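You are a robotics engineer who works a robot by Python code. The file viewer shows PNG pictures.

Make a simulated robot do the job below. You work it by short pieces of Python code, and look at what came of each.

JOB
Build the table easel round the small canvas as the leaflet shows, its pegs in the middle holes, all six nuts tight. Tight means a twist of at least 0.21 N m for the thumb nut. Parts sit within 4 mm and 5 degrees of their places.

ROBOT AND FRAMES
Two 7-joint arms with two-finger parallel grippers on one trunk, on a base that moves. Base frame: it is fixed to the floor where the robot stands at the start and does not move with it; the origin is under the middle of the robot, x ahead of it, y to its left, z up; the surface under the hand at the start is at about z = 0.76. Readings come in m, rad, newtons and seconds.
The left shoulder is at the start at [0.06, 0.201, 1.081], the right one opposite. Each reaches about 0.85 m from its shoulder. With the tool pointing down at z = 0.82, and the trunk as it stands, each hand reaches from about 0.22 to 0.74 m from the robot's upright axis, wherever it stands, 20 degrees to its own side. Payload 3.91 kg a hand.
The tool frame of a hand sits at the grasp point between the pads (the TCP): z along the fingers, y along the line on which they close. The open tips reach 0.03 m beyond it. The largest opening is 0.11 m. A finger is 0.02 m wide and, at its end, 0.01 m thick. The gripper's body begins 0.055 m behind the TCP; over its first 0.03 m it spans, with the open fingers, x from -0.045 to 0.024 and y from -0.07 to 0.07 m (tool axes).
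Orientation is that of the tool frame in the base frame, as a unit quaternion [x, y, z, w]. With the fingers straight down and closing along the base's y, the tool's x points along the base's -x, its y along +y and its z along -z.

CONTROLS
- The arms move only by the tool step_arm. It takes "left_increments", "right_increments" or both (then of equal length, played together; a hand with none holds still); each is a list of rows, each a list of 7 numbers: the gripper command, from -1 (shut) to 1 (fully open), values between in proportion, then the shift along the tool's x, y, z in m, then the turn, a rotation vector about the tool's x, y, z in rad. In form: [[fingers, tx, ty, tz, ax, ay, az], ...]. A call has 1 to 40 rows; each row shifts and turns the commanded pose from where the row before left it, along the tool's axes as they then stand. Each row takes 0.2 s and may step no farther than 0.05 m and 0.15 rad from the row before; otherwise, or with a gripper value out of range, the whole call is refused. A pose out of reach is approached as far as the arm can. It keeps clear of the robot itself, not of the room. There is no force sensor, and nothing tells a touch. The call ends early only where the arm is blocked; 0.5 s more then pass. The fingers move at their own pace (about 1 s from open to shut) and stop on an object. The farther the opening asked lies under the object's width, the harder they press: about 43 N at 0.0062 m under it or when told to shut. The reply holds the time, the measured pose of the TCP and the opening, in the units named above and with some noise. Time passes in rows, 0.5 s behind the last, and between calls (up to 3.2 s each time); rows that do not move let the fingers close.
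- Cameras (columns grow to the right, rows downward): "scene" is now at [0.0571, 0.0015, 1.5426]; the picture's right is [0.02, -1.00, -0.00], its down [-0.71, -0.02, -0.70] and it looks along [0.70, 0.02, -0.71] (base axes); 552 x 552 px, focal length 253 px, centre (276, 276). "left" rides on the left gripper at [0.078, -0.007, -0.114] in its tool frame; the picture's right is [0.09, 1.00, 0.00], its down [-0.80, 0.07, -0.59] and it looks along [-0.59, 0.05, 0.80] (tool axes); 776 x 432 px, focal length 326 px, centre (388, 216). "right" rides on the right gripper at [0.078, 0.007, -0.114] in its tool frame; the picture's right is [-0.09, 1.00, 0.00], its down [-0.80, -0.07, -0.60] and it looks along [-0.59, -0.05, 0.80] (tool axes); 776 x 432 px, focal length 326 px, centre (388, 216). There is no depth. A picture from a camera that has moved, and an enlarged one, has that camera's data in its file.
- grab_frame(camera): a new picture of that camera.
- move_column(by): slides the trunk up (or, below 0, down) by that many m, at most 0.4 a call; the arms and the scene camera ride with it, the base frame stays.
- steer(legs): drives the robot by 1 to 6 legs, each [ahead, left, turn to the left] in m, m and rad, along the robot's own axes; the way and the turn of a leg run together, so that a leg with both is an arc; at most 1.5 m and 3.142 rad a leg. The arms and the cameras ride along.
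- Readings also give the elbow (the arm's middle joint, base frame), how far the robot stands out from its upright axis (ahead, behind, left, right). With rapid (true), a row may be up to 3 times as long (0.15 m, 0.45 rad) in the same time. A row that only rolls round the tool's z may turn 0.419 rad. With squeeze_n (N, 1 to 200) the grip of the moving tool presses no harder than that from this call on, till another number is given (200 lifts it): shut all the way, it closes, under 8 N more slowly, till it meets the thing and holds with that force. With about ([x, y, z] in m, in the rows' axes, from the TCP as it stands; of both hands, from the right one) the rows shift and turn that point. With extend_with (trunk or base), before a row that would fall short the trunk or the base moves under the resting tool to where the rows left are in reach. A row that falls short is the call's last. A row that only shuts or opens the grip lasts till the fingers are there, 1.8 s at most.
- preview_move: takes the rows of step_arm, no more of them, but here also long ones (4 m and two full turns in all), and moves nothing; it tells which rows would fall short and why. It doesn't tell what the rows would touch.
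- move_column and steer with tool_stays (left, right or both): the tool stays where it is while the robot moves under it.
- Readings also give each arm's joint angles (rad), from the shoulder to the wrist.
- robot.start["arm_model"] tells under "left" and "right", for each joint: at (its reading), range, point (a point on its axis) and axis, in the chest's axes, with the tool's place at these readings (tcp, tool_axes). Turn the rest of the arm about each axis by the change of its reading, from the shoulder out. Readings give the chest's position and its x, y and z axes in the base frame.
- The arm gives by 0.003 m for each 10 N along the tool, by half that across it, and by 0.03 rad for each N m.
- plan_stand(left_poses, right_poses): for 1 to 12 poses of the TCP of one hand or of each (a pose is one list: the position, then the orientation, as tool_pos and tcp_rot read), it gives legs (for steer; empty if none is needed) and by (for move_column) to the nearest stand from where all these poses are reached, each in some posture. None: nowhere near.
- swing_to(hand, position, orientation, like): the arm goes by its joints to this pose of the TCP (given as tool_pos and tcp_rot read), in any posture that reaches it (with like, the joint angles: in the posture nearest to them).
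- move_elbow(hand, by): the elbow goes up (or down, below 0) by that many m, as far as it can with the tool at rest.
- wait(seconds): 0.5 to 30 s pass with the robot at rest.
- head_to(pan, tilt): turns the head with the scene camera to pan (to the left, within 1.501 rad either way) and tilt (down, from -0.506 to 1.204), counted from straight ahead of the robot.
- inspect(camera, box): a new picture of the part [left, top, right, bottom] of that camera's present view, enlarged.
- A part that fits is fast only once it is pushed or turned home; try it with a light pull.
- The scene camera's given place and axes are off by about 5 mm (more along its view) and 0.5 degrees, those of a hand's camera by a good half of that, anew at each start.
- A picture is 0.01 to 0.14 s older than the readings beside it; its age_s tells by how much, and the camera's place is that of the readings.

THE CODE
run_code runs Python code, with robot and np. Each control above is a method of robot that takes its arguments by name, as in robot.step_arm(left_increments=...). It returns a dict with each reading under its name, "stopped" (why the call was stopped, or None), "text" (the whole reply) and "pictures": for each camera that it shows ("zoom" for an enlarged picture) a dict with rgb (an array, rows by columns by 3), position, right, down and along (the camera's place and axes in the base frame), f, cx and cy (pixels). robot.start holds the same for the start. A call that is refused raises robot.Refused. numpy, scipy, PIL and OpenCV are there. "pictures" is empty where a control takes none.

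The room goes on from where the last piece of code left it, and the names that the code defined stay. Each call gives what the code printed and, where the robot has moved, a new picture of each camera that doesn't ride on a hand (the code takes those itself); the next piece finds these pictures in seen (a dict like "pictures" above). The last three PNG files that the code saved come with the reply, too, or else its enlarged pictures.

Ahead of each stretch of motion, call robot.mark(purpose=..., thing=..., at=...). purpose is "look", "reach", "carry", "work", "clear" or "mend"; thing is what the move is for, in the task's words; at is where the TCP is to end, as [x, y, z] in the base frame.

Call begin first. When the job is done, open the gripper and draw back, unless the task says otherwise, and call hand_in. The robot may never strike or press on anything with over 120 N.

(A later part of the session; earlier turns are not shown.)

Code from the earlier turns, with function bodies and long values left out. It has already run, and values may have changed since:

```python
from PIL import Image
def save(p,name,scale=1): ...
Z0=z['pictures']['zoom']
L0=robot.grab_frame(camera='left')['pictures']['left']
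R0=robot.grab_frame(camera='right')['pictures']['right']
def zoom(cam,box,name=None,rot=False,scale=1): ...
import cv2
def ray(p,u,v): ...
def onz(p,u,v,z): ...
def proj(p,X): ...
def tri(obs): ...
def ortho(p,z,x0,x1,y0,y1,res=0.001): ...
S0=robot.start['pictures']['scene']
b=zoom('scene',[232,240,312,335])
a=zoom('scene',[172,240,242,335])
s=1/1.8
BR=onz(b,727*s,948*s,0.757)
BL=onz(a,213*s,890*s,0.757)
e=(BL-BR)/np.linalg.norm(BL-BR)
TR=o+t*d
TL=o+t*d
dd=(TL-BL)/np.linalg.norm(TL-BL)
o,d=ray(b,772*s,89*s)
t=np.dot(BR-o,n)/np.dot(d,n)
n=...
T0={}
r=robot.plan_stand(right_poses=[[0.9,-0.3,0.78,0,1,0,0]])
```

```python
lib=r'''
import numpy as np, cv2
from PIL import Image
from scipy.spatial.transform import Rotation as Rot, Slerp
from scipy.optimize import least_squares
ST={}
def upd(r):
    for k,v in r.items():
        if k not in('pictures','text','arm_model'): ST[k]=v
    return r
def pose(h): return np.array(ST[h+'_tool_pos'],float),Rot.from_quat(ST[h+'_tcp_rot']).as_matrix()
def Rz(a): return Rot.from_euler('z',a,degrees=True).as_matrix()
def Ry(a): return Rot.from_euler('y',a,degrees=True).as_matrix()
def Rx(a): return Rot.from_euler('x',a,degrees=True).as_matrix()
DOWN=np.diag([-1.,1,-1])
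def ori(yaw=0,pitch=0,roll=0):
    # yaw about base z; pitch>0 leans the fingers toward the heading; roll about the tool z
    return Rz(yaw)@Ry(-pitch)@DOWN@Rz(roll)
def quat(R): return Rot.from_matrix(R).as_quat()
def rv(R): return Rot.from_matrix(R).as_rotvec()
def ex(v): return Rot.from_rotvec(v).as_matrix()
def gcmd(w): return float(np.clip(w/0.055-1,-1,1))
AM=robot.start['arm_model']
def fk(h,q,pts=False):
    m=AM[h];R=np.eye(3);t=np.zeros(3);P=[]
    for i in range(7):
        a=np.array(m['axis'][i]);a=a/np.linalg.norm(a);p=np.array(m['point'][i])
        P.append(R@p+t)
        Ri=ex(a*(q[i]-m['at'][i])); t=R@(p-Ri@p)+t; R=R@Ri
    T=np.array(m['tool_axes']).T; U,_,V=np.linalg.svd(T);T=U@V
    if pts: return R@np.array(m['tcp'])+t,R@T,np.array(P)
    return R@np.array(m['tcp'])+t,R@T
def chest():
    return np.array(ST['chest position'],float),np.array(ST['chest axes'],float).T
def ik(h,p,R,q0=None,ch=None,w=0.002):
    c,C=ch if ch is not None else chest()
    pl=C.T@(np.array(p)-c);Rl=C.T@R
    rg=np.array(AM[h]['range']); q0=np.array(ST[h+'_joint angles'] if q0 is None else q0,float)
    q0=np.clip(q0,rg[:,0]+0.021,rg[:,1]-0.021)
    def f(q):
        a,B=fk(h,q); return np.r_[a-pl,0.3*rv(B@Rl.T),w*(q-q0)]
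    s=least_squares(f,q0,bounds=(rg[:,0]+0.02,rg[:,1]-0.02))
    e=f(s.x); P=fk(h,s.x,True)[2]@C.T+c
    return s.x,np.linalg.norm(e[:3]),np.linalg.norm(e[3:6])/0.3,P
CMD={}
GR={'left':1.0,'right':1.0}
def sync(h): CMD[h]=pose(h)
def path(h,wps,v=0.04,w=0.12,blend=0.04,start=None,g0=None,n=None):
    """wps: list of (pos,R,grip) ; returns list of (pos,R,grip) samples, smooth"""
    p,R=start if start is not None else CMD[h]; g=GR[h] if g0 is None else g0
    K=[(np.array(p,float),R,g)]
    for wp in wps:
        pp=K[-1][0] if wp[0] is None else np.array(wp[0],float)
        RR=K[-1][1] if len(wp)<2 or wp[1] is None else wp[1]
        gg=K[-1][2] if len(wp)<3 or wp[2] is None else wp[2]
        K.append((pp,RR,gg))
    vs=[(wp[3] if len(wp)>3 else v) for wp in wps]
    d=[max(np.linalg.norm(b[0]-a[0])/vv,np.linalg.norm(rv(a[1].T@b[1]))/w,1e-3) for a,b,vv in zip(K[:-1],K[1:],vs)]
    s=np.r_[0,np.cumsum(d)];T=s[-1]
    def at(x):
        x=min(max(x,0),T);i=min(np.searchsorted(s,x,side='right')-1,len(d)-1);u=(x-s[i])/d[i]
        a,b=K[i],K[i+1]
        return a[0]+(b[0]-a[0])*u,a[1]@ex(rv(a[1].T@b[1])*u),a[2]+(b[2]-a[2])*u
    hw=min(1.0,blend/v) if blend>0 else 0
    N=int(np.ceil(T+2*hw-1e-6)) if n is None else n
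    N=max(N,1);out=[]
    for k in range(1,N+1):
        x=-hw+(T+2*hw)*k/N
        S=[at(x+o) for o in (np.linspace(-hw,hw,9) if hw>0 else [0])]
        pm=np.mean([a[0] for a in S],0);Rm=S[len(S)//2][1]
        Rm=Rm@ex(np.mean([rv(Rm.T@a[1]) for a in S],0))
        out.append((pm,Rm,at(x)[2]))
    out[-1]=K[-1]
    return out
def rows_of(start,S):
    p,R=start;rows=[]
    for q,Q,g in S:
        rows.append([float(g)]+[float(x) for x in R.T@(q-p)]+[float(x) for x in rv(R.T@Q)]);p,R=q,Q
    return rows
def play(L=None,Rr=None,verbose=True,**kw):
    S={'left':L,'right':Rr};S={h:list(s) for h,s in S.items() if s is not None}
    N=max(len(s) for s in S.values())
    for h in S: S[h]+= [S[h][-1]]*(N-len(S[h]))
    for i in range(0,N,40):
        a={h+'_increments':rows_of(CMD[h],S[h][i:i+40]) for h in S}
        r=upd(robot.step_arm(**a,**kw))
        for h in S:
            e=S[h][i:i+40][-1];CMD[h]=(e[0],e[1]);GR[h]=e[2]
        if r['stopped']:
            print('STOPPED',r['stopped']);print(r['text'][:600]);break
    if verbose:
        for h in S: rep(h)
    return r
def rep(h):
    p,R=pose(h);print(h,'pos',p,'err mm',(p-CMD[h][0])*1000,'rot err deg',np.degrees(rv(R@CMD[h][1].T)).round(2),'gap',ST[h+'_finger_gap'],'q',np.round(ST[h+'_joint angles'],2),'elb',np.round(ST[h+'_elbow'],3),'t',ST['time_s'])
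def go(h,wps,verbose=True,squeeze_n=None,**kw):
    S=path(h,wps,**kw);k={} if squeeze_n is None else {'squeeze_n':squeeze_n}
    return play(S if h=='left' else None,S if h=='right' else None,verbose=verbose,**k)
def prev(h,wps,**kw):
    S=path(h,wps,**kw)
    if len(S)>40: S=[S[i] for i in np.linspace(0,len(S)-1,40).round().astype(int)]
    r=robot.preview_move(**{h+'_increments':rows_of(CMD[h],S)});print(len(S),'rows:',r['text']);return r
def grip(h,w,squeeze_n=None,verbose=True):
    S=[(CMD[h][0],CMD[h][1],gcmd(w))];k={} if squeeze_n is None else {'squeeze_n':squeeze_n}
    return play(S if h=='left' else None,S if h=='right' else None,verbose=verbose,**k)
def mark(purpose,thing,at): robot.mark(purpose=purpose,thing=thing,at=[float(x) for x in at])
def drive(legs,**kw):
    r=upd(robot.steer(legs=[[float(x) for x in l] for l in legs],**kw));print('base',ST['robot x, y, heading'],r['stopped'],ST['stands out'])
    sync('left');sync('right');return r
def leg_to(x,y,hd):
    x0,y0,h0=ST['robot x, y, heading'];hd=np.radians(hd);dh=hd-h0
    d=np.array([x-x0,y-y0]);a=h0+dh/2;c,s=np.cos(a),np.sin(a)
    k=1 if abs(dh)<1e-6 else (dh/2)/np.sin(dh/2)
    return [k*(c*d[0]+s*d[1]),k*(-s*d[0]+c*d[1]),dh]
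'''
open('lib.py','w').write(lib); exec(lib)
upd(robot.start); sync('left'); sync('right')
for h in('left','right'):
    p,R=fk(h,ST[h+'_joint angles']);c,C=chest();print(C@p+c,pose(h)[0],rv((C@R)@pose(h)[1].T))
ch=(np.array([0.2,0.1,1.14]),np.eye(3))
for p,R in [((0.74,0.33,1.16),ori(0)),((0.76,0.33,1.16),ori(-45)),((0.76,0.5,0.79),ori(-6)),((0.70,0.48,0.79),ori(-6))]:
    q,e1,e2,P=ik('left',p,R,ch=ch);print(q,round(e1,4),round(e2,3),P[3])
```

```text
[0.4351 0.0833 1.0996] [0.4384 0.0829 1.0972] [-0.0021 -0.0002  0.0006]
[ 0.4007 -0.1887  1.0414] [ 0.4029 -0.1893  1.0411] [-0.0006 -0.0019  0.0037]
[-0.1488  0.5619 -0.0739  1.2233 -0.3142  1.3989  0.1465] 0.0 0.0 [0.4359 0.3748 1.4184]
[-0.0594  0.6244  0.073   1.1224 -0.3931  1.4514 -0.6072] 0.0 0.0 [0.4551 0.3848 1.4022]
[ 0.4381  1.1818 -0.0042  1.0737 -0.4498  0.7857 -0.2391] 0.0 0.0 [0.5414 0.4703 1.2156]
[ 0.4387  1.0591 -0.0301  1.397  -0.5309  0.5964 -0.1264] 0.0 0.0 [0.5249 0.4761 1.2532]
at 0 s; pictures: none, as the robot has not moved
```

```python
mark('reach','easel foot on the left',[0.63,0.18,1.16])
r=upd(robot.move_column(by=0.06)); print(r['stopped'],ST['chest position'])
r=drive([leg_to(0.19,0.10,0)])
print(r['text']); print(r['pictures'].keys())
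S1=robot.grab_frame(camera='scene')['pictures']['scene']
L1=robot.grab_frame(camera='left')['pictures']['left']; 
R1=robot.grab_frame(camera='right')['pictures']['right']; 
def saver(p,name,scale=1.5):
    im=Image.fromarray(np.asarray(p['rgb']).astype(np.uint8)).rotate(180)
    im.resize((int(im.width*scale),int(im.height*scale)),Image.LANCZOS).save(name)
saver(L1,'a.png');saver(R1,'b.png')
```

```text
None [0.0025, -0.0007, 1.1406]
base [0.1944, 0.0987, 0.003] None [0.491, 0.287, 0.315, 0.37]
time_s: 3.3
left_tool_pos: [0.6295, 0.1826, 1.1566]
left_tcp_rot: [0.0, 1.0, 0.0, -0.001]
left_finger_gap: 0.1101
left_joint angles: [-0.476, 0.429, -0.019, 1.6, -0.318, 1.286, 0.576]
left_elbow: [0.374, 0.3458, 1.4507]
right_tool_pos: [0.595, -0.0902, 1.0996]
right_tcp_rot: [0.001, 1.0, 0.0, -0.002]
right_finger_gap: 0.11
right_joint angles: [-0.131, 0.271, 0.077, 1.894, -0.412, 1.089, 0.419]
right_elbow: [0.3421, -0.2032, 1.4526]
trunk travel left (down, up): [-0.585, 0.005]
robot x, y, heading: [0.1944, 0.0987, 0.003]
stands out: [0.491, 0.287, 0.315, 0.37]
chest position: [0.1938, 0.0987, 1.1401]
chest axes: [[1.0, 0.0, -0.0021], [0.0, 1.0, 0.0001], [0.0021, -0.0001, 1.0]]
head pan, tilt: [0.023, 0.789]
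dict_keys([])
at 3 s; pictures: scene, a.png, b.png
```

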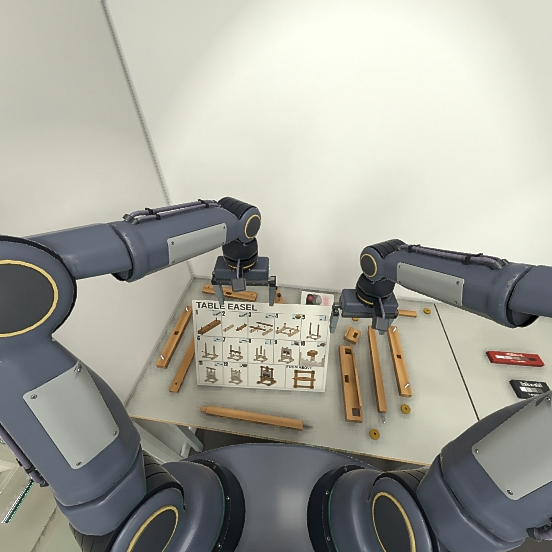

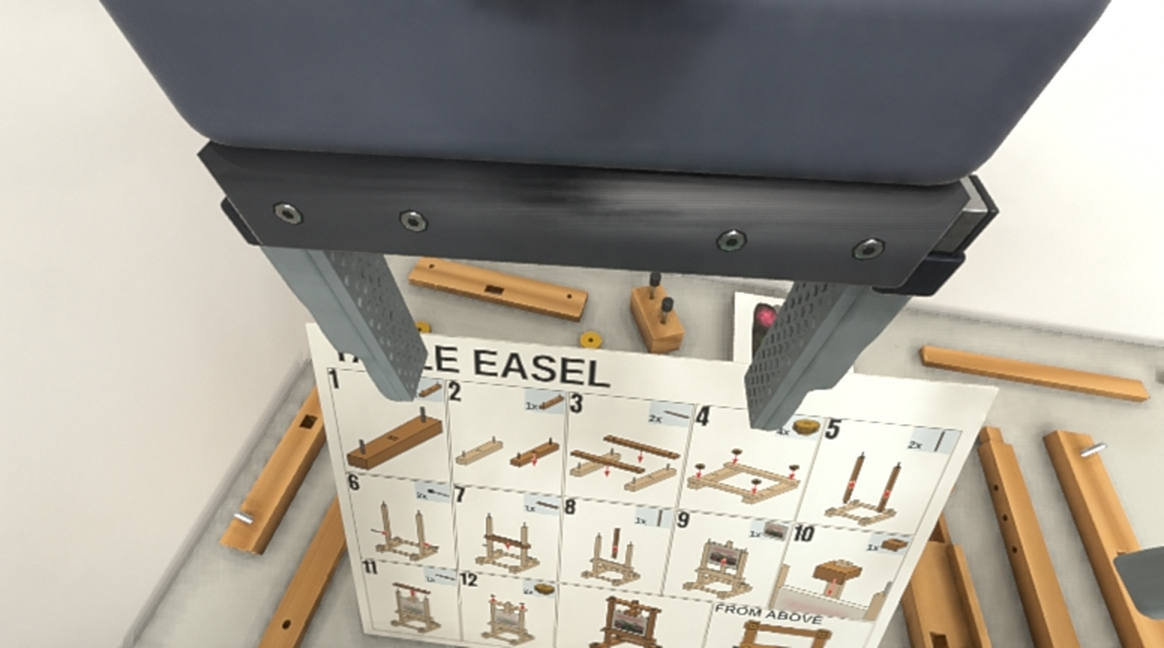

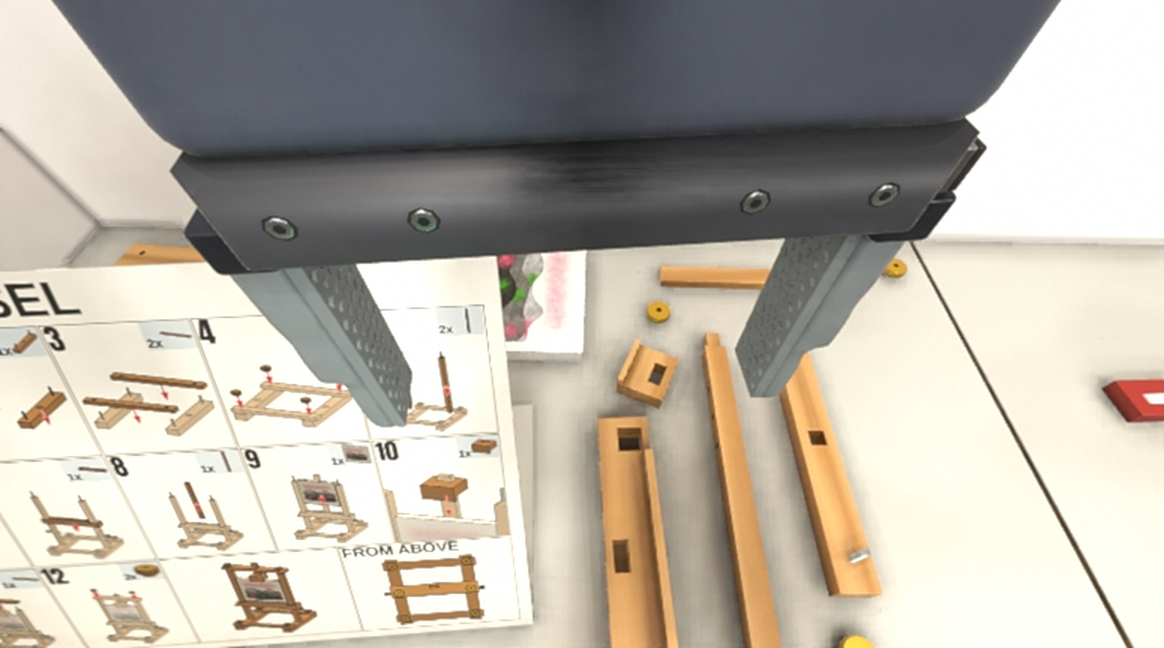

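```python
T1={}
T1['s_leaf']=zoom('scene',[190,295,335,395],'a.png',scale=2)
T1['l_leaf1']=zoom('left',[330,40,570,195],'b.png',rot=True,scale=1.8)
T1['r_leaf']=zoom('right',[420,0,700,160],'c.png',rot=True,scale=1.8)
```

```text
at 3 s; pictures: a.png, b.png, c.png
```

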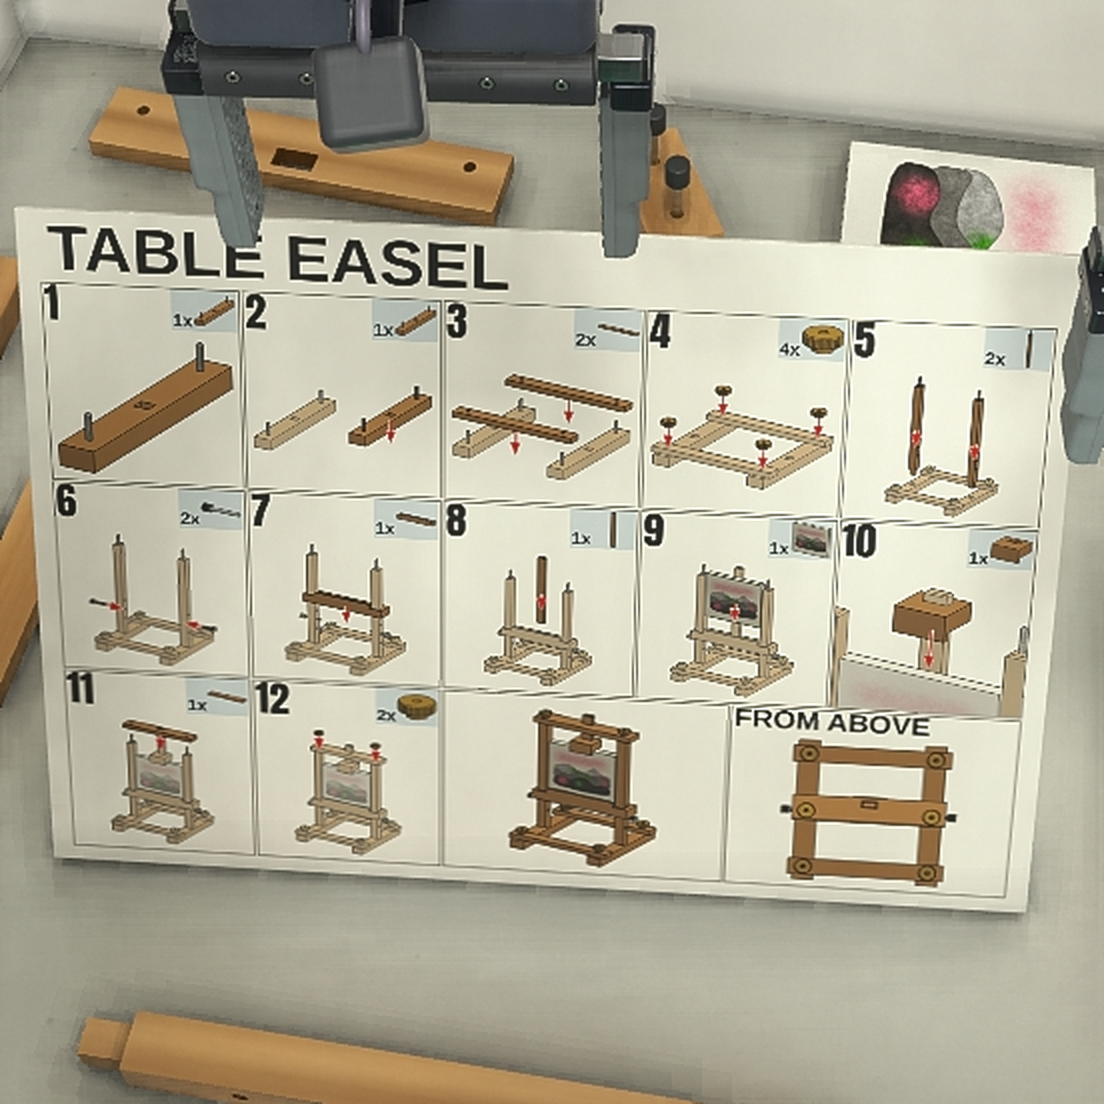

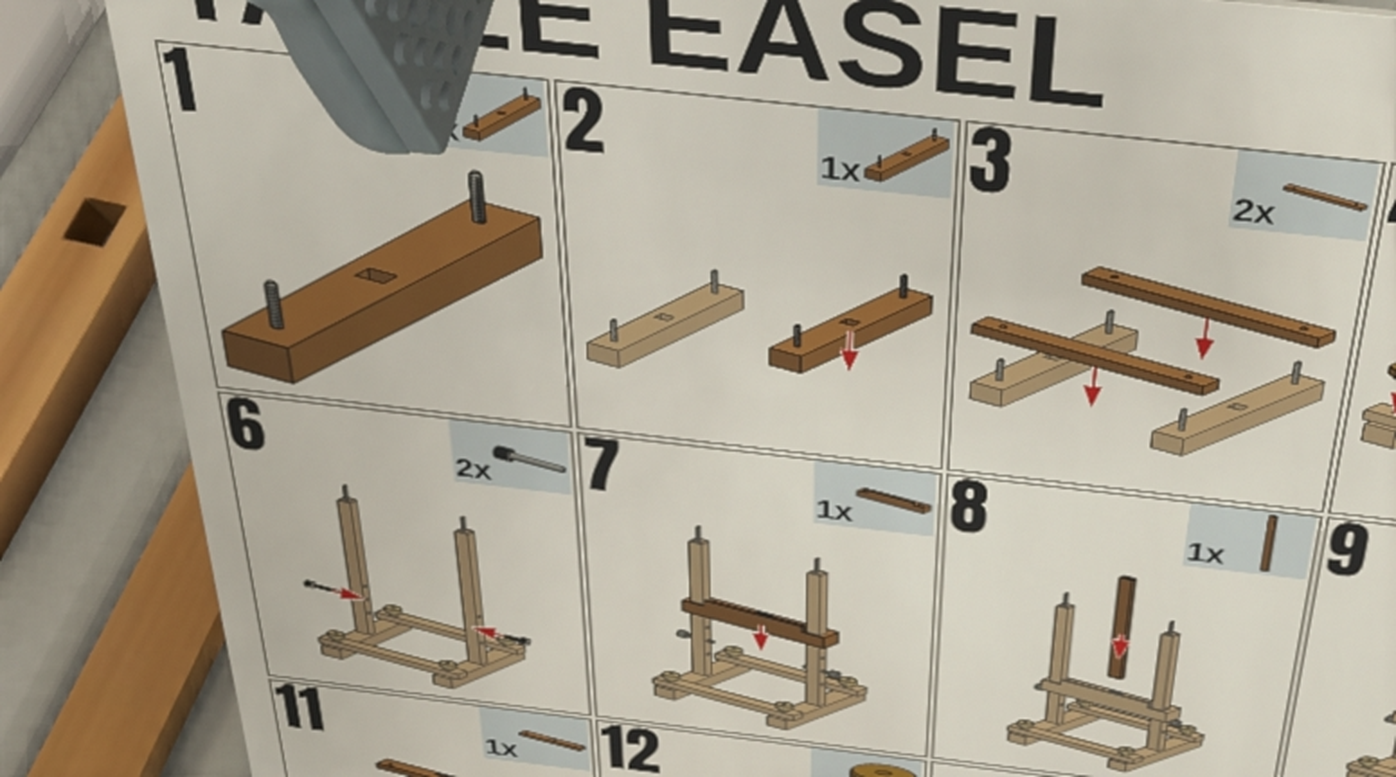

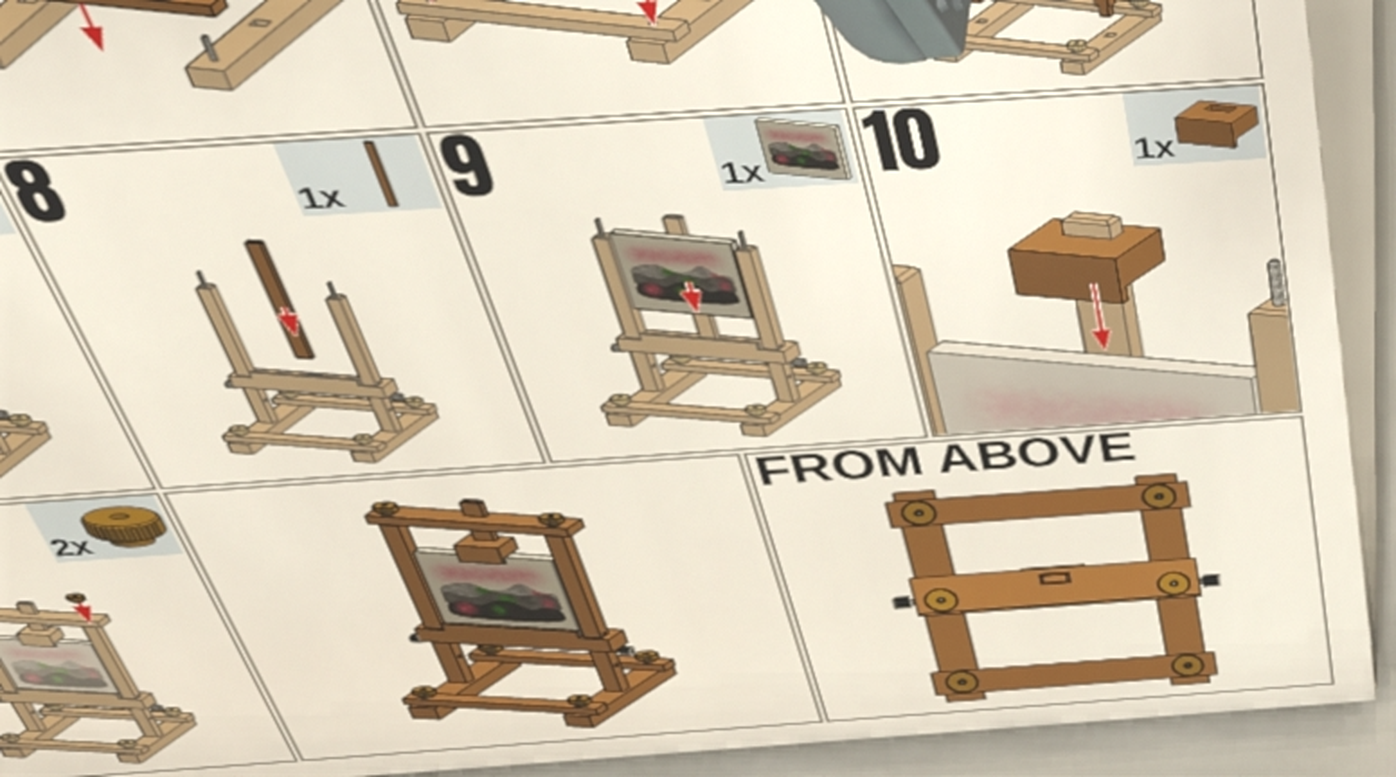

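```python
T1['l_back']=zoom('left',[250,180,520,280],'a.png',rot=True,scale=1.8)
T1['s_back']=zoom('scene',[195,265,340,320],'b.png',scale=2)
T1['s_right']=zoom('scene',[320,290,460,445],'c.png',scale=2)
```

```text
at 3 s; pictures: a.png, b.png, c.png
```

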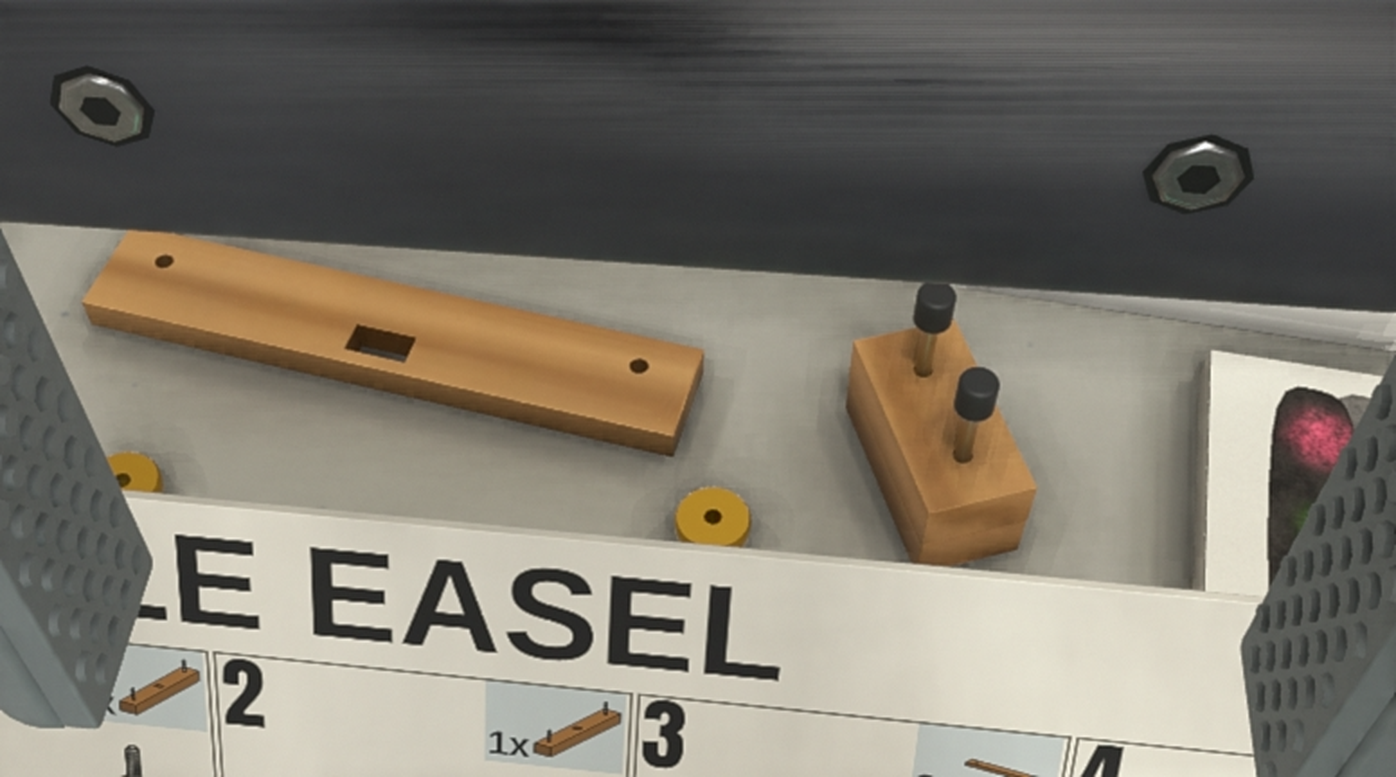

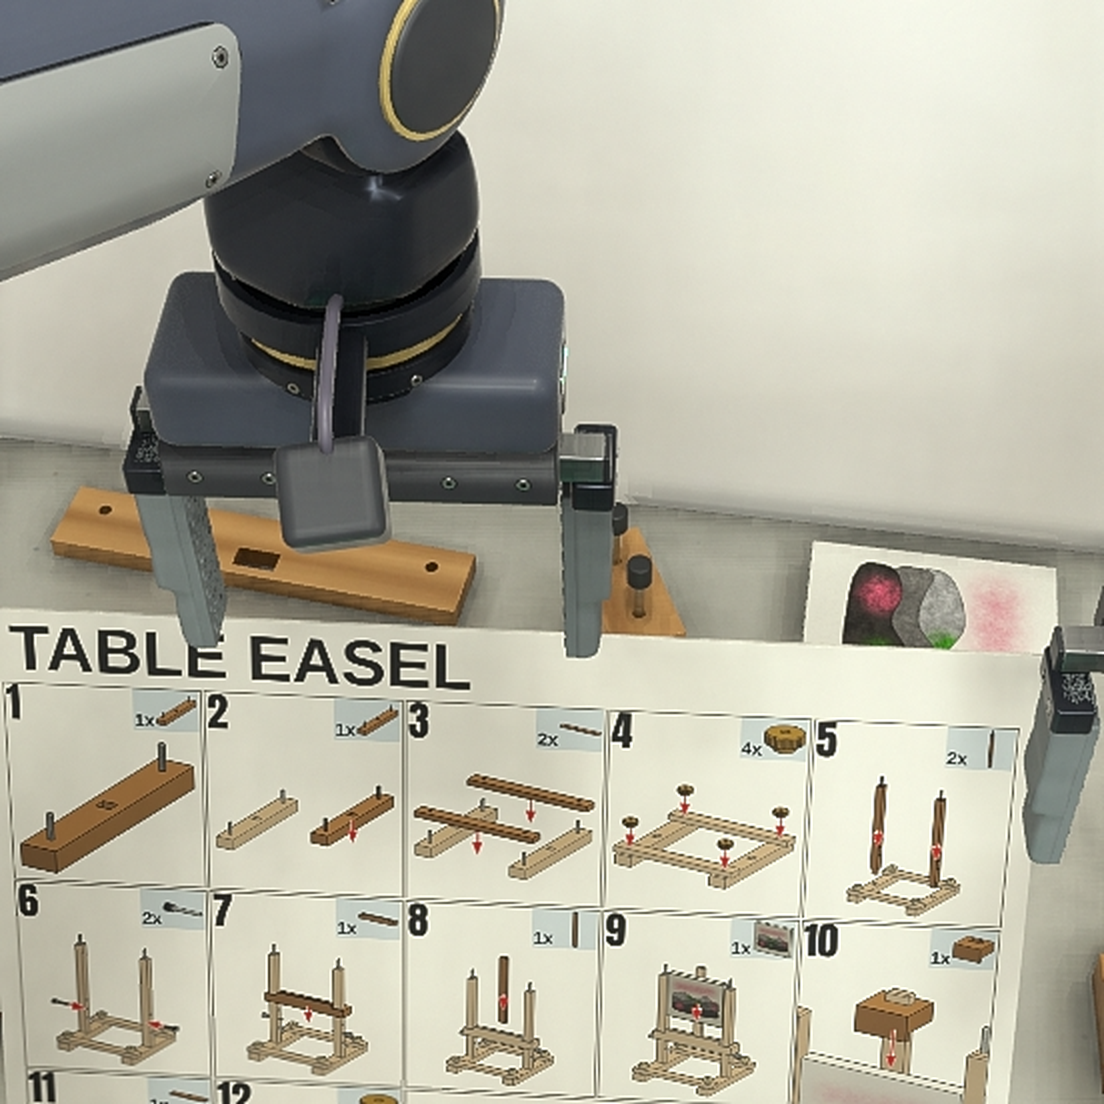

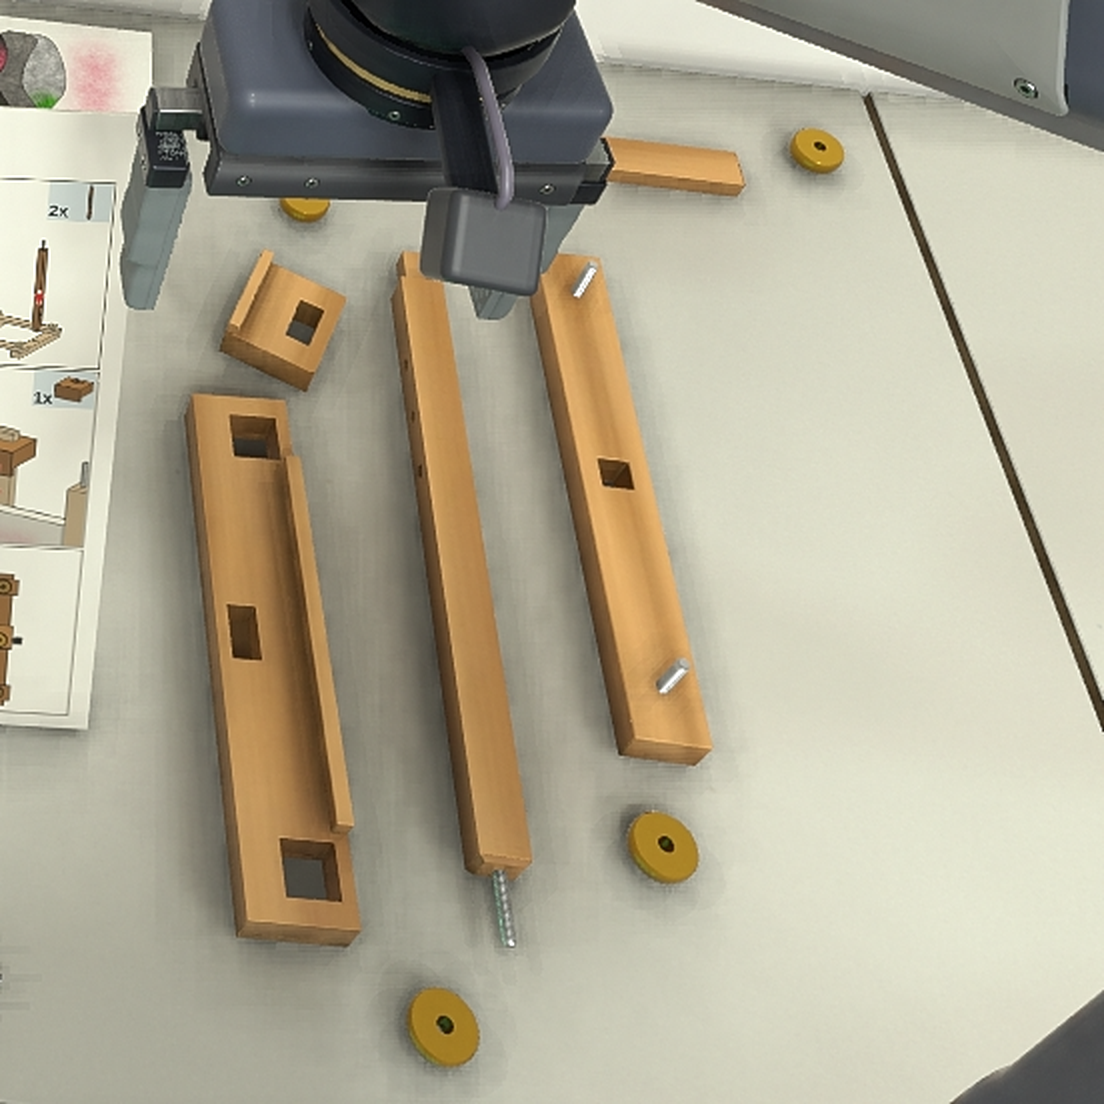

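```python
for cam in ('left','scene'):
    A=[]
    for i in range(6):
        r=robot.grab_frame(camera=cam);p=r['pictures'][cam];A.append(np.r_[p['position'],p['right'],p['along']])
    print(np.array(A)); 
print(r.keys(), r['text'])
T1['l_leaf2']=zoom('left',[130,0,420,170])
T1['r_leaf2']=zoom('right',[430,80,740,260])
T1['r_right']=zoom('right',[170,0,420,140])
T1['r_right2']=zoom('right',[150,130,450,280],'a.png',rot=True,scale=1.8)
T1['l_right']=zoom('left',[0,0,200,220])
T1['l_left']=zoom('left',[520,0,660,200])
T1['s_left']=zoom('scene',[140,295,215,400],'b.png',scale=1.8)
T1['s_front']=zoom('scene',[195,390,320,440])
s=1/1.8
lb=T1['l_back']
def rr(p,u,v,sc): # pixel in a rotated, scaled picture -> own pixel
    H,W=p['rgb'].shape[:2]; return W-u/sc,H-v/sc
for n,(u,v,z) in dict(bar_hL=(164,261,.768),bar_hR=(639,366,.768),bar_sq=(381,342,.768),nutA=(123,480,.768),nutB=(712,516,.768),peg1=(935,292,.835),peg2=(978,378,.835),can=(1212,351,.775)).items():
    print(n,onz(lb,*rr(lb,u,v,1.8),z))
sb=T1['s_back']
print(tri([(lb,*rr(lb,164,261,1.8)),(sb,105/2,510/2)]),tri([(lb,*rr(lb,639,366,1.8)),(sb,431/2,567/2)]),tri([(lb,*rr(lb,978,378,1.8)),(sb,640/2,563/2)]))
```

```text
[[ 0.5525  0.1753  1.2719 -0.088   0.9961  0.0001  0.5892  0.0522 -0.8063]
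 [ 0.5525  0.1753  1.2719 -0.088   0.9961  0.0001  0.5892  0.0522 -0.8063]
 [ 0.5525  0.1753  1.2719 -0.088   0.9961  0.0001  0.5892  0.0522 -0.8063]
 [ 0.5525  0.1753  1.2719 -0.088   0.9961  0.0001  0.5892  0.0522 -0.8063]
 [ 0.5525  0.1753  1.2719 -0.088   0.9961  0.0001  0.5892  0.0522 -0.8063]
 [ 0.5525  0.1753  1.2719 -0.088   0.9961  0.0001  0.5892  0.0522 -0.8063]]
[[ 0.2485  0.101   1.6021  0.0235 -0.9997 -0.0002  0.7028  0.0166 -0.7112]
 [ 0.2485  0.101   1.6021  0.0235 -0.9997 -0.0002  0.7028  0.0166 -0.7112]
 [ 0.2485  0.101   1.6021  0.0235 -0.9997 -0.0002  0.7028  0.0166 -0.7112]
 [ 0.2485  0.101   1.6021  0.0235 -0.9997 -0.0002  0.7028  0.0166 -0.7112]
 [ 0.2485  0.101   1.6021  0.0235 -0.9997 -0.0002  0.7028  0.0166 -0.7112]
 [ 0.2485  0.101   1.6021  0.0235 -0.9997 -0.0002  0.7028  0.0166 -0.7112]]
dict_keys(['stopped', 'text', 'taken', 'pictures']) taken
bar_hL [1.0027 0.427  0.768 ]
bar_hR [0.9647 0.2289 0.768 ]
bar_sq [0.968  0.3307 0.768 ]
nutA [0.894  0.4125 0.768 ]
nutB [0.8971 0.1953 0.768 ]
peg1 [0.9521 0.1228 0.835 ]
peg2 [0.9147 0.1085 0.835 ]
can [0.9858 0.0095 0.775 ]
(array([0.9434, 0.3947, 0.831 ]), [0.0022, 0.0022]) (array([1.0898, 0.2457, 0.614 ]), [0.0009, 0.0009]) (array([0.9382, 0.1041, 0.8022]), [0.0029, 0.0029])
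at 3 s; pictures: a.png, b.png
```

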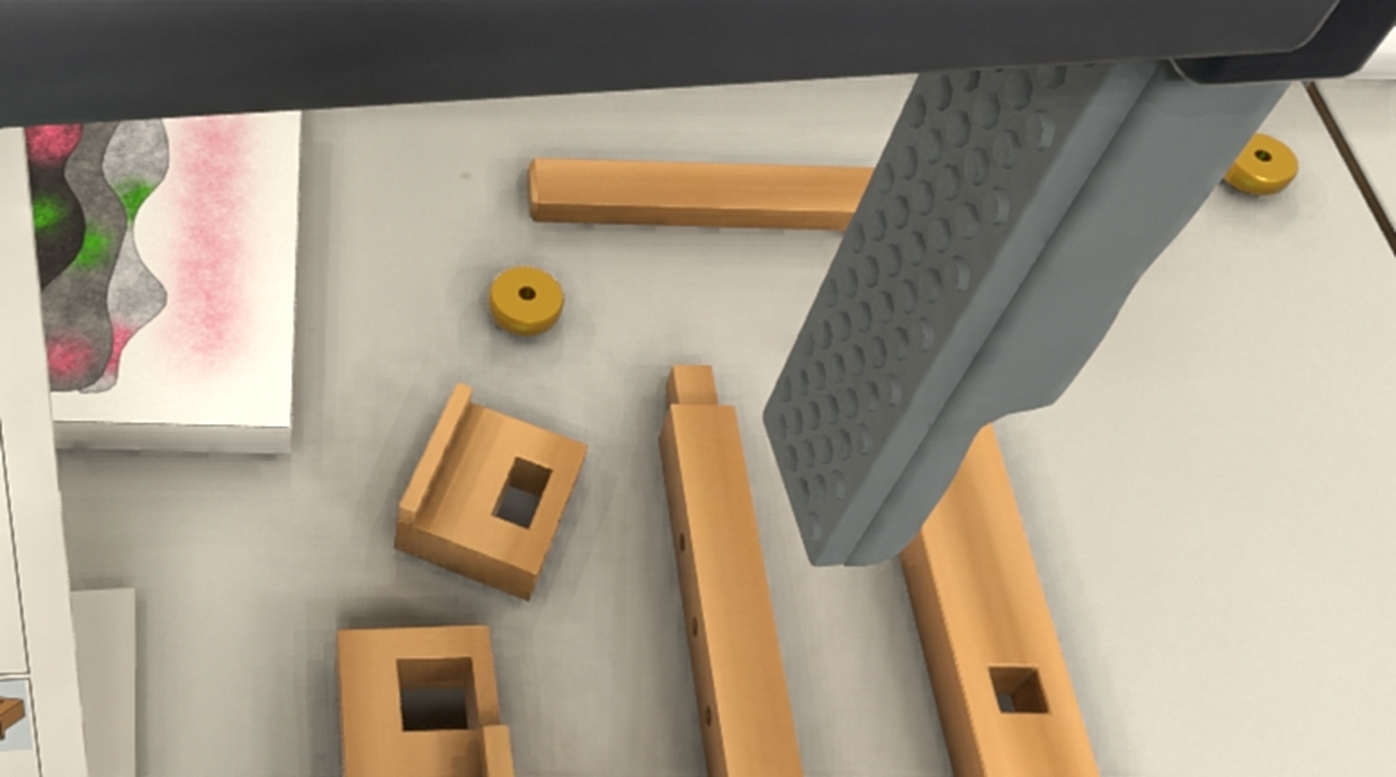

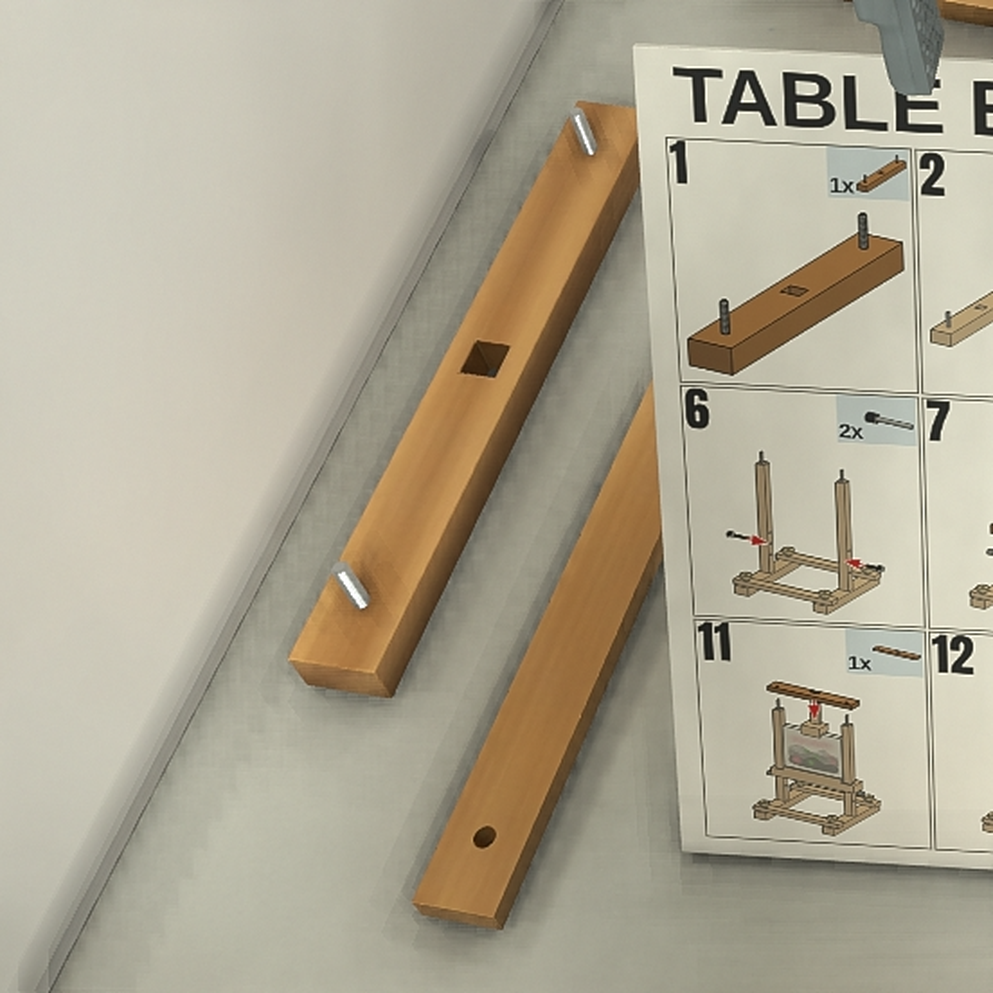

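```python
for a,b in((S0,S1),(L0,L1),(R0,R1)):
    print(a['position'],b['position'],b['position']-a['position'],a['along'],b['along'],a['right'],b['right'],a['f'],a['cx'],a['cy'])
print(robot.start['left_tool_pos'],robot.start['right_tool_pos'])
# leaflet frame
O=BL.copy(); eu=(BR-BL)/np.linalg.norm(BR-BL); ev=np.array([0.5053,-0.0167,0.8628]); ev-=eu*(ev@eu); ev/=np.linalg.norm(ev)
RES=0.0004
def rect(p,O,eu,ev,W=0.42,H=0.297,res=RES):
    us=np.arange(0,W,res);vs=np.arange(H,0,-res)
    U,V=np.meshgrid(us,vs);P=O+U[...,None]*eu+V[...,None]*ev
    uv=proj(p,P).astype(np.float32)
    return cv2.remap(np.asarray(p['rgb']).astype(np.uint8),uv[...,0],uv[...,1],cv2.INTER_CUBIC),uv
ims=[rect(p,O,eu,ev)[0] for p in (T1['s_leaf'],T1['l_leaf1'],T1['r_leaf'],L0)]
Image.fromarray(np.vstack([np.hstack(ims[:2]),np.hstack(ims[2:])])).resize((1575,1114)).save('a.png')
```

```text
[0.0571 0.0015 1.5426] [0.2485 0.101  1.6021] [0.1914 0.0995 0.0595] [ 0.7031  0.0167 -0.7109] [ 0.7028  0.0166 -0.7112] [ 0.0235 -0.9997 -0.0003] [ 0.0235 -0.9997 -0.0002] 252.6 276.0 276.0
[0.3606 0.0763 1.2131] [0.5525 0.1753 1.2719] [0.1919 0.099  0.0588] [ 0.5922  0.0529 -0.8041] [ 0.5892  0.0522 -0.8063] [-0.0874  0.9962  0.0011] [-0.088   0.9961  0.0001] 325.5 388.0 216.0
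[ 0.3262 -0.1822  1.1531] [ 0.5163 -0.0844  1.2136] [0.1901 0.0978 0.0605] [ 0.5916 -0.0504 -0.8046] [ 0.5898 -0.0526 -0.8058] [0.0876 0.9961 0.0019] [ 0.0885  0.9961 -0.0003] 325.5 388.0 216.0
[0.4384, 0.0829, 1.0972] [0.4029, -0.1893, 1.0411]
at 3 s; pictures: a.png
```

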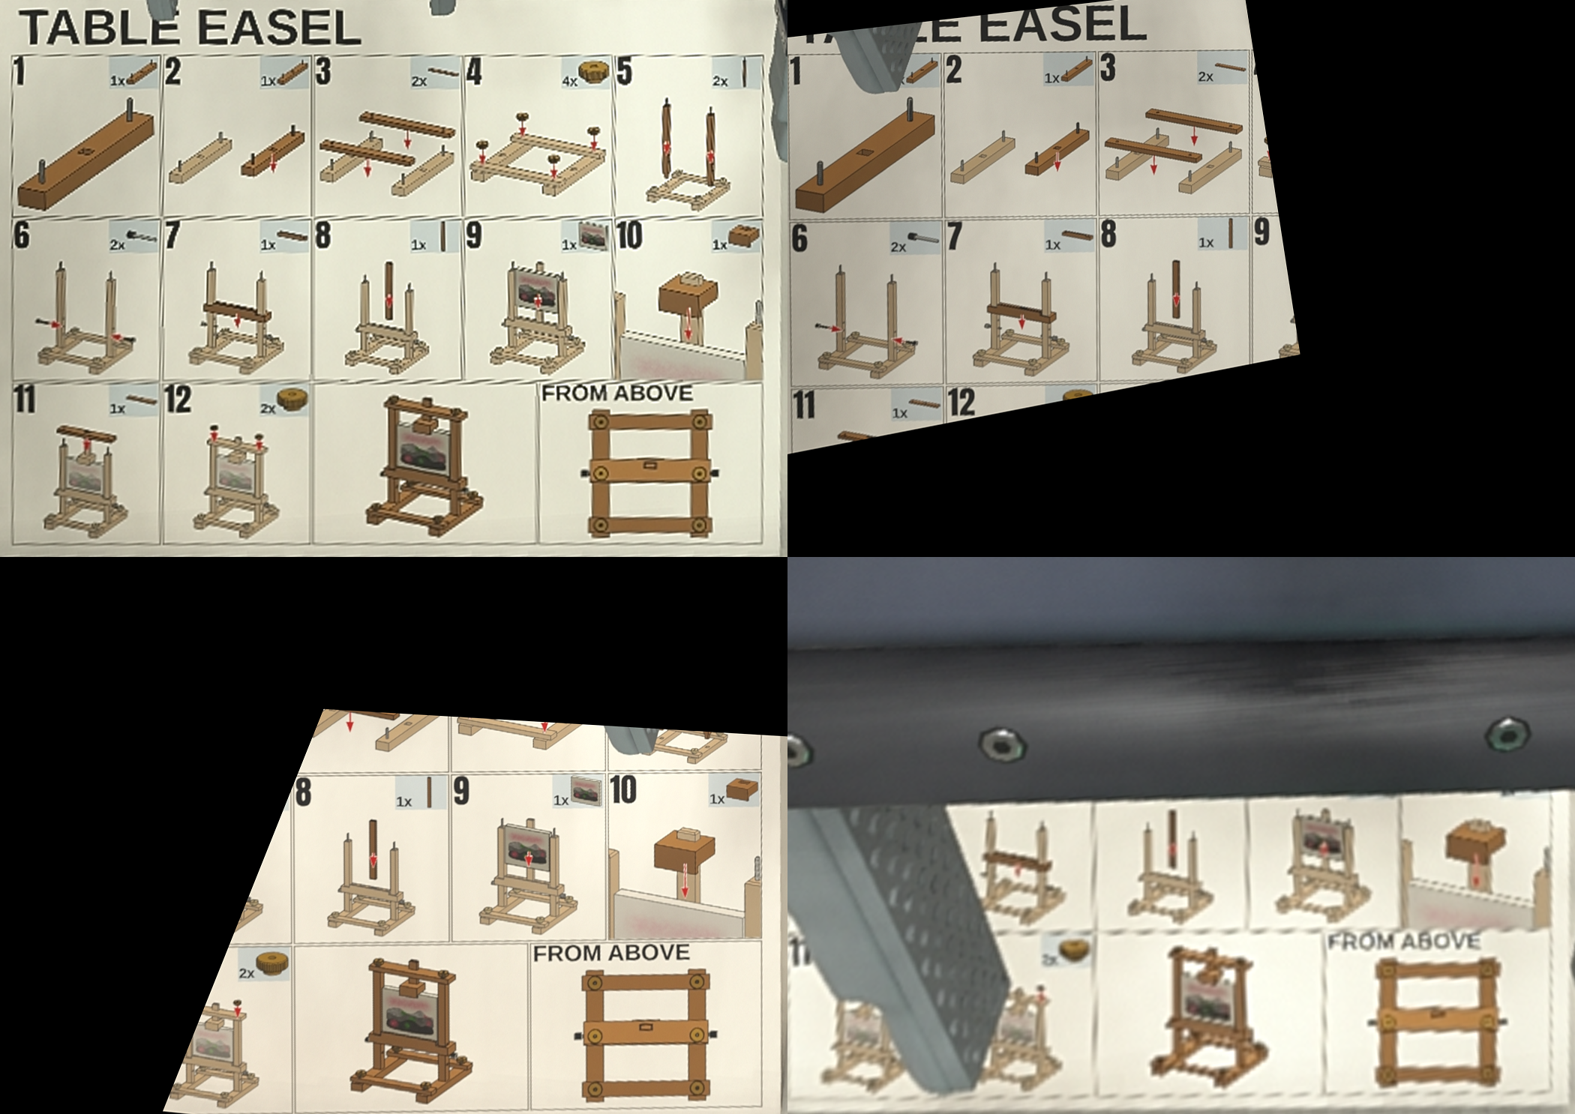

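```python
REF,_=rect(T1['s_leaf'],O,eu,ev)
REFg=cv2.GaussianBlur(cv2.cvtColor(REF,cv2.COLOR_RGB2GRAY).astype(np.float32),(0,0),1.5)
msk=np.zeros(REFg.shape,np.uint8);msk[80:-30,30:-50]=255; msk[20:80,30:130]=255; msk[20:80,230:470]=255
KP=cv2.goodFeaturesToTrack(REFg,200,0.03,28,mask=msk,blockSize=15).reshape(-1,2).round().astype(int)
print(len(KP))
def match_leaf(p,hw=22,sr=25,thr=0.88):
    im,uv=rect(p,O,eu,ev);H,W=p['rgb'].shape[:2]
    g=cv2.GaussianBlur(cv2.cvtColor(im,cv2.COLOR_RGB2GRAY).astype(np.float32),(0,0),1.5)
    ok=(uv[...,0]>2)&(uv[...,0]<W-3)&(uv[...,1]>2)&(uv[...,1]<H-3)
    out=[]
    for i,(x,y) in enumerate(KP):
        if x-hw<0 or y-hw<0 or x+hw>=g.shape[1] or y+hw>=g.shape[0]: continue
        x0,y0=max(x-hw-sr,0),max(y-hw-sr,0)
        win=g[y0:y+hw+sr+1,x0:x+hw+sr+1]
        c=cv2.matchTemplate(win,REFg[y-hw:y+hw+1,x-hw:x+hw+1],cv2.TM_CCOEFF_NORMED)
        j,k=np.unravel_index(np.argmax(c),c.shape)
        if c[j,k]<thr or j in(0,c.shape[0]-1) or k in (0,c.shape[1]-1): continue
        X,Y=x0+k+hw,y0+j+hw
        if not ok[Y-hw:Y+hw+1,X-hw:X+hw+1].all(): continue
        dx=0.5*(c[j,k-1]-c[j,k+1])/(c[j,k-1]-2*c[j,k]+c[j,k+1]);dy=0.5*(c[j-1,k]-c[j+1,k])/(c[j-1,k]-2*c[j,k]+c[j+1,k])
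        P=O+(X+dx)*RES*eu+(0.297-(Y+dy)*RES)*ev
        out.append((i,*(proj(p,P)+0.5)))   # pixel coords with centre at +0.5
    out=np.array(out)
    if len(out)>=8:
        Hm,inl=cv2.findHomography(KP[out[:,0].astype(int)].astype(np.float32),out[:,1:].astype(np.float32),cv2.RANSAC,1.2)
        out=out[inl.ravel()>0]
    return out
VIEWS=[] # (cam, posekey, pic, matches)
for cam,key,p in [('scene','s0',Z0),('scene','s0',a0:=None),('scene','s1',T1['s_leaf']),('scene','s1',T1['s_back']),('scene','s1',T1['s_left']),
   ('left','l0',L0),('left','l0',T0['l_post']),('left','l1',T1['l_leaf1']),('left','l1',T1['l_leaf2']),('left','l1',L1),
   ('right','r0',R0),('right','r0',T0['r_post']),('right','r1',T1['r_leaf']),('right','r1',T1['r_leaf2']),('right','r1',R1)]:
    if p is None: continue
    m=match_leaf(p); print(cam,key,len(m))
    if len(m)>=8: VIEWS.append((cam,key,p,m))
```

```text
200
scene s0 116
scene s1 199
scene s1 136
scene s1 36
left l0 83
left l0 13
left l1 73
left l1 104
left l1 163
right r0 41
right r0 0
right r1 84
right r1 56
right r1 99
at 3 s; pictures: none, as the robot has not moved
```

```python
def camR(p):
    M=np.array([p['right'],p['down'],p['along']],float).T;U,_,V=np.linalg.svd(M);return U@V
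def corr(p,*ds):
    R=camR(p);t=np.array(p['position'],float)
    for d in ds:
        t=t+R@d[:3];R=R@ex(d[3:6])
    q=dict(p);q['position']=t;q['right'],q['down'],q['along']=R.T;return q
refp=T1['s_leaf']
KPuv=proj(refp,O+KP[:,:1]*RES*eu+(0.297-KP[:,1:]*RES)*ev)+0.5
nrm0=np.cross(eu,ev)
def rays(p,uv):
    uv=np.asarray(uv,float)
    return np.array(p['along'])+np.outer((uv[:,0]-p['cx'])/p['f'],p['right'])+np.outer((uv[:,1]-p['cy'])/p['f'],p['down'])
def solveBA(VIEWS,sp=0.0005,sr=0.001,extra=None):
    cams=['scene','left','right'];keys=sorted({k for _,k,_,_ in VIEWS})
    def unpack(x):
        M={c:x[3+6*i:9+6*i] for i,c in enumerate(cams)};K={k:x[21+6*i:27+6*i] for i,k in enumerate(keys)};return M,K
    def pts(x,M,K):
        n=nrm0+x[0]*eu+x[1]*ev;o=O+0.21*eu+0.15*ev+x[2]*nrm0
        q=corr(refp,M['scene'],K['s1']);d=rays(q,KPuv);t=((o-q['position'])@n)/(d@n);return q['position']+d*t[:,None]
    def f(x,show=False):
        M,K=unpack(x);P=pts(x,M,K);r=[]
        for cam,key,p,m in VIEWS:
            q=corr(p,M[cam],K[key]);e=proj(q,P[m[:,0].astype(int)])-m[:,1:]
            if show: print(cam,key,len(m),'rms px',np.sqrt((e**2).mean()).round(2),'f',p['f'])
            r.append(e.ravel()/0.4*min(1,np.sqrt(40/len(m))))
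        for c in cams:
            s=1 if c=='scene' else 0.6
            r.append(M[c]/(s*np.array([.003,.003,.006,.006,.006,.006])))
        for k in keys: r.append(K[k]/np.array([sp]*3+[sr]*3))
        return np.concatenate(r)
    s=least_squares(f,np.zeros(21+6*len(keys)),x_scale=0.001)
    f(s.x,True);M,K=unpack(s.x);cov=np.linalg.inv(s.jac.T@s.jac);sd=np.sqrt(np.diag(cov))
    for i,c in enumerate(cams): print(c,(M[c]*1000).round(1),'sd',(sd[3+6*i:9+6*i]*1000).round(1))
    for k in keys: print(k,(K[k]*1000).round(2))
    return M,K,pts(s.x,M,K)
MC,KC,LP=solveBA(VIEWS)
```

```text
scene s0 116 rms px 0.1 f 498.0
scene s1 199 rms px 0.01 f 961.6
scene s1 136 rms px 0.06 f 961.6
scene s1 36 rms px 0.08 f 1327.9
left l0 83 rms px 0.11 f 325.5
left l0 13 rms px 0.15 f 841.9
left l1 73 rms px 0.19 f 907.1
left l1 104 rms px 0.14 f 827.1
left l1 163 rms px 0.09 f 325.5
right r0 41 rms px 0.11 f 325.5
right r1 84 rms px 0.28 f 878.8
right r1 56 rms px 0.24 f 781.2
right r1 99 rms px 0.15 f 325.5
scene [ 1.2 -3.4 -6.2  0.8 -3.6 -4.7] sd [1.6 1.5 2.6 1.9 2.2 2. ]
left [-0.5  0.  -0.5  4.8 -2.9  2.1] sd [1.3 1.2 2.4 1.9 2.2 1.9]
right [ 0.9 -1.3  3.  -0.5 -2.8 -0.4] sd [1.3 1.3 2.4 2.  2.2 1.8]
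l0 [-0.01 -0.06  0.45  0.13 -0.18 -0.5 ]
l1 [-0.03  0.06 -0.46  0.24 -0.04  0.66]
r0 [-0.34 -0.11  0.01  0.06 -0.53 -0.23]
r1 [ 0.41  0.01  0.05 -0.1   0.31  0.21]
s0 [-0.2  -0.09  0.18  0.47 -0.46 -0.  ]
s1 [ 0.23 -0.   -0.23 -0.44  0.36 -0.13]
at 3 s; pictures: none, as the robot has not moved
```

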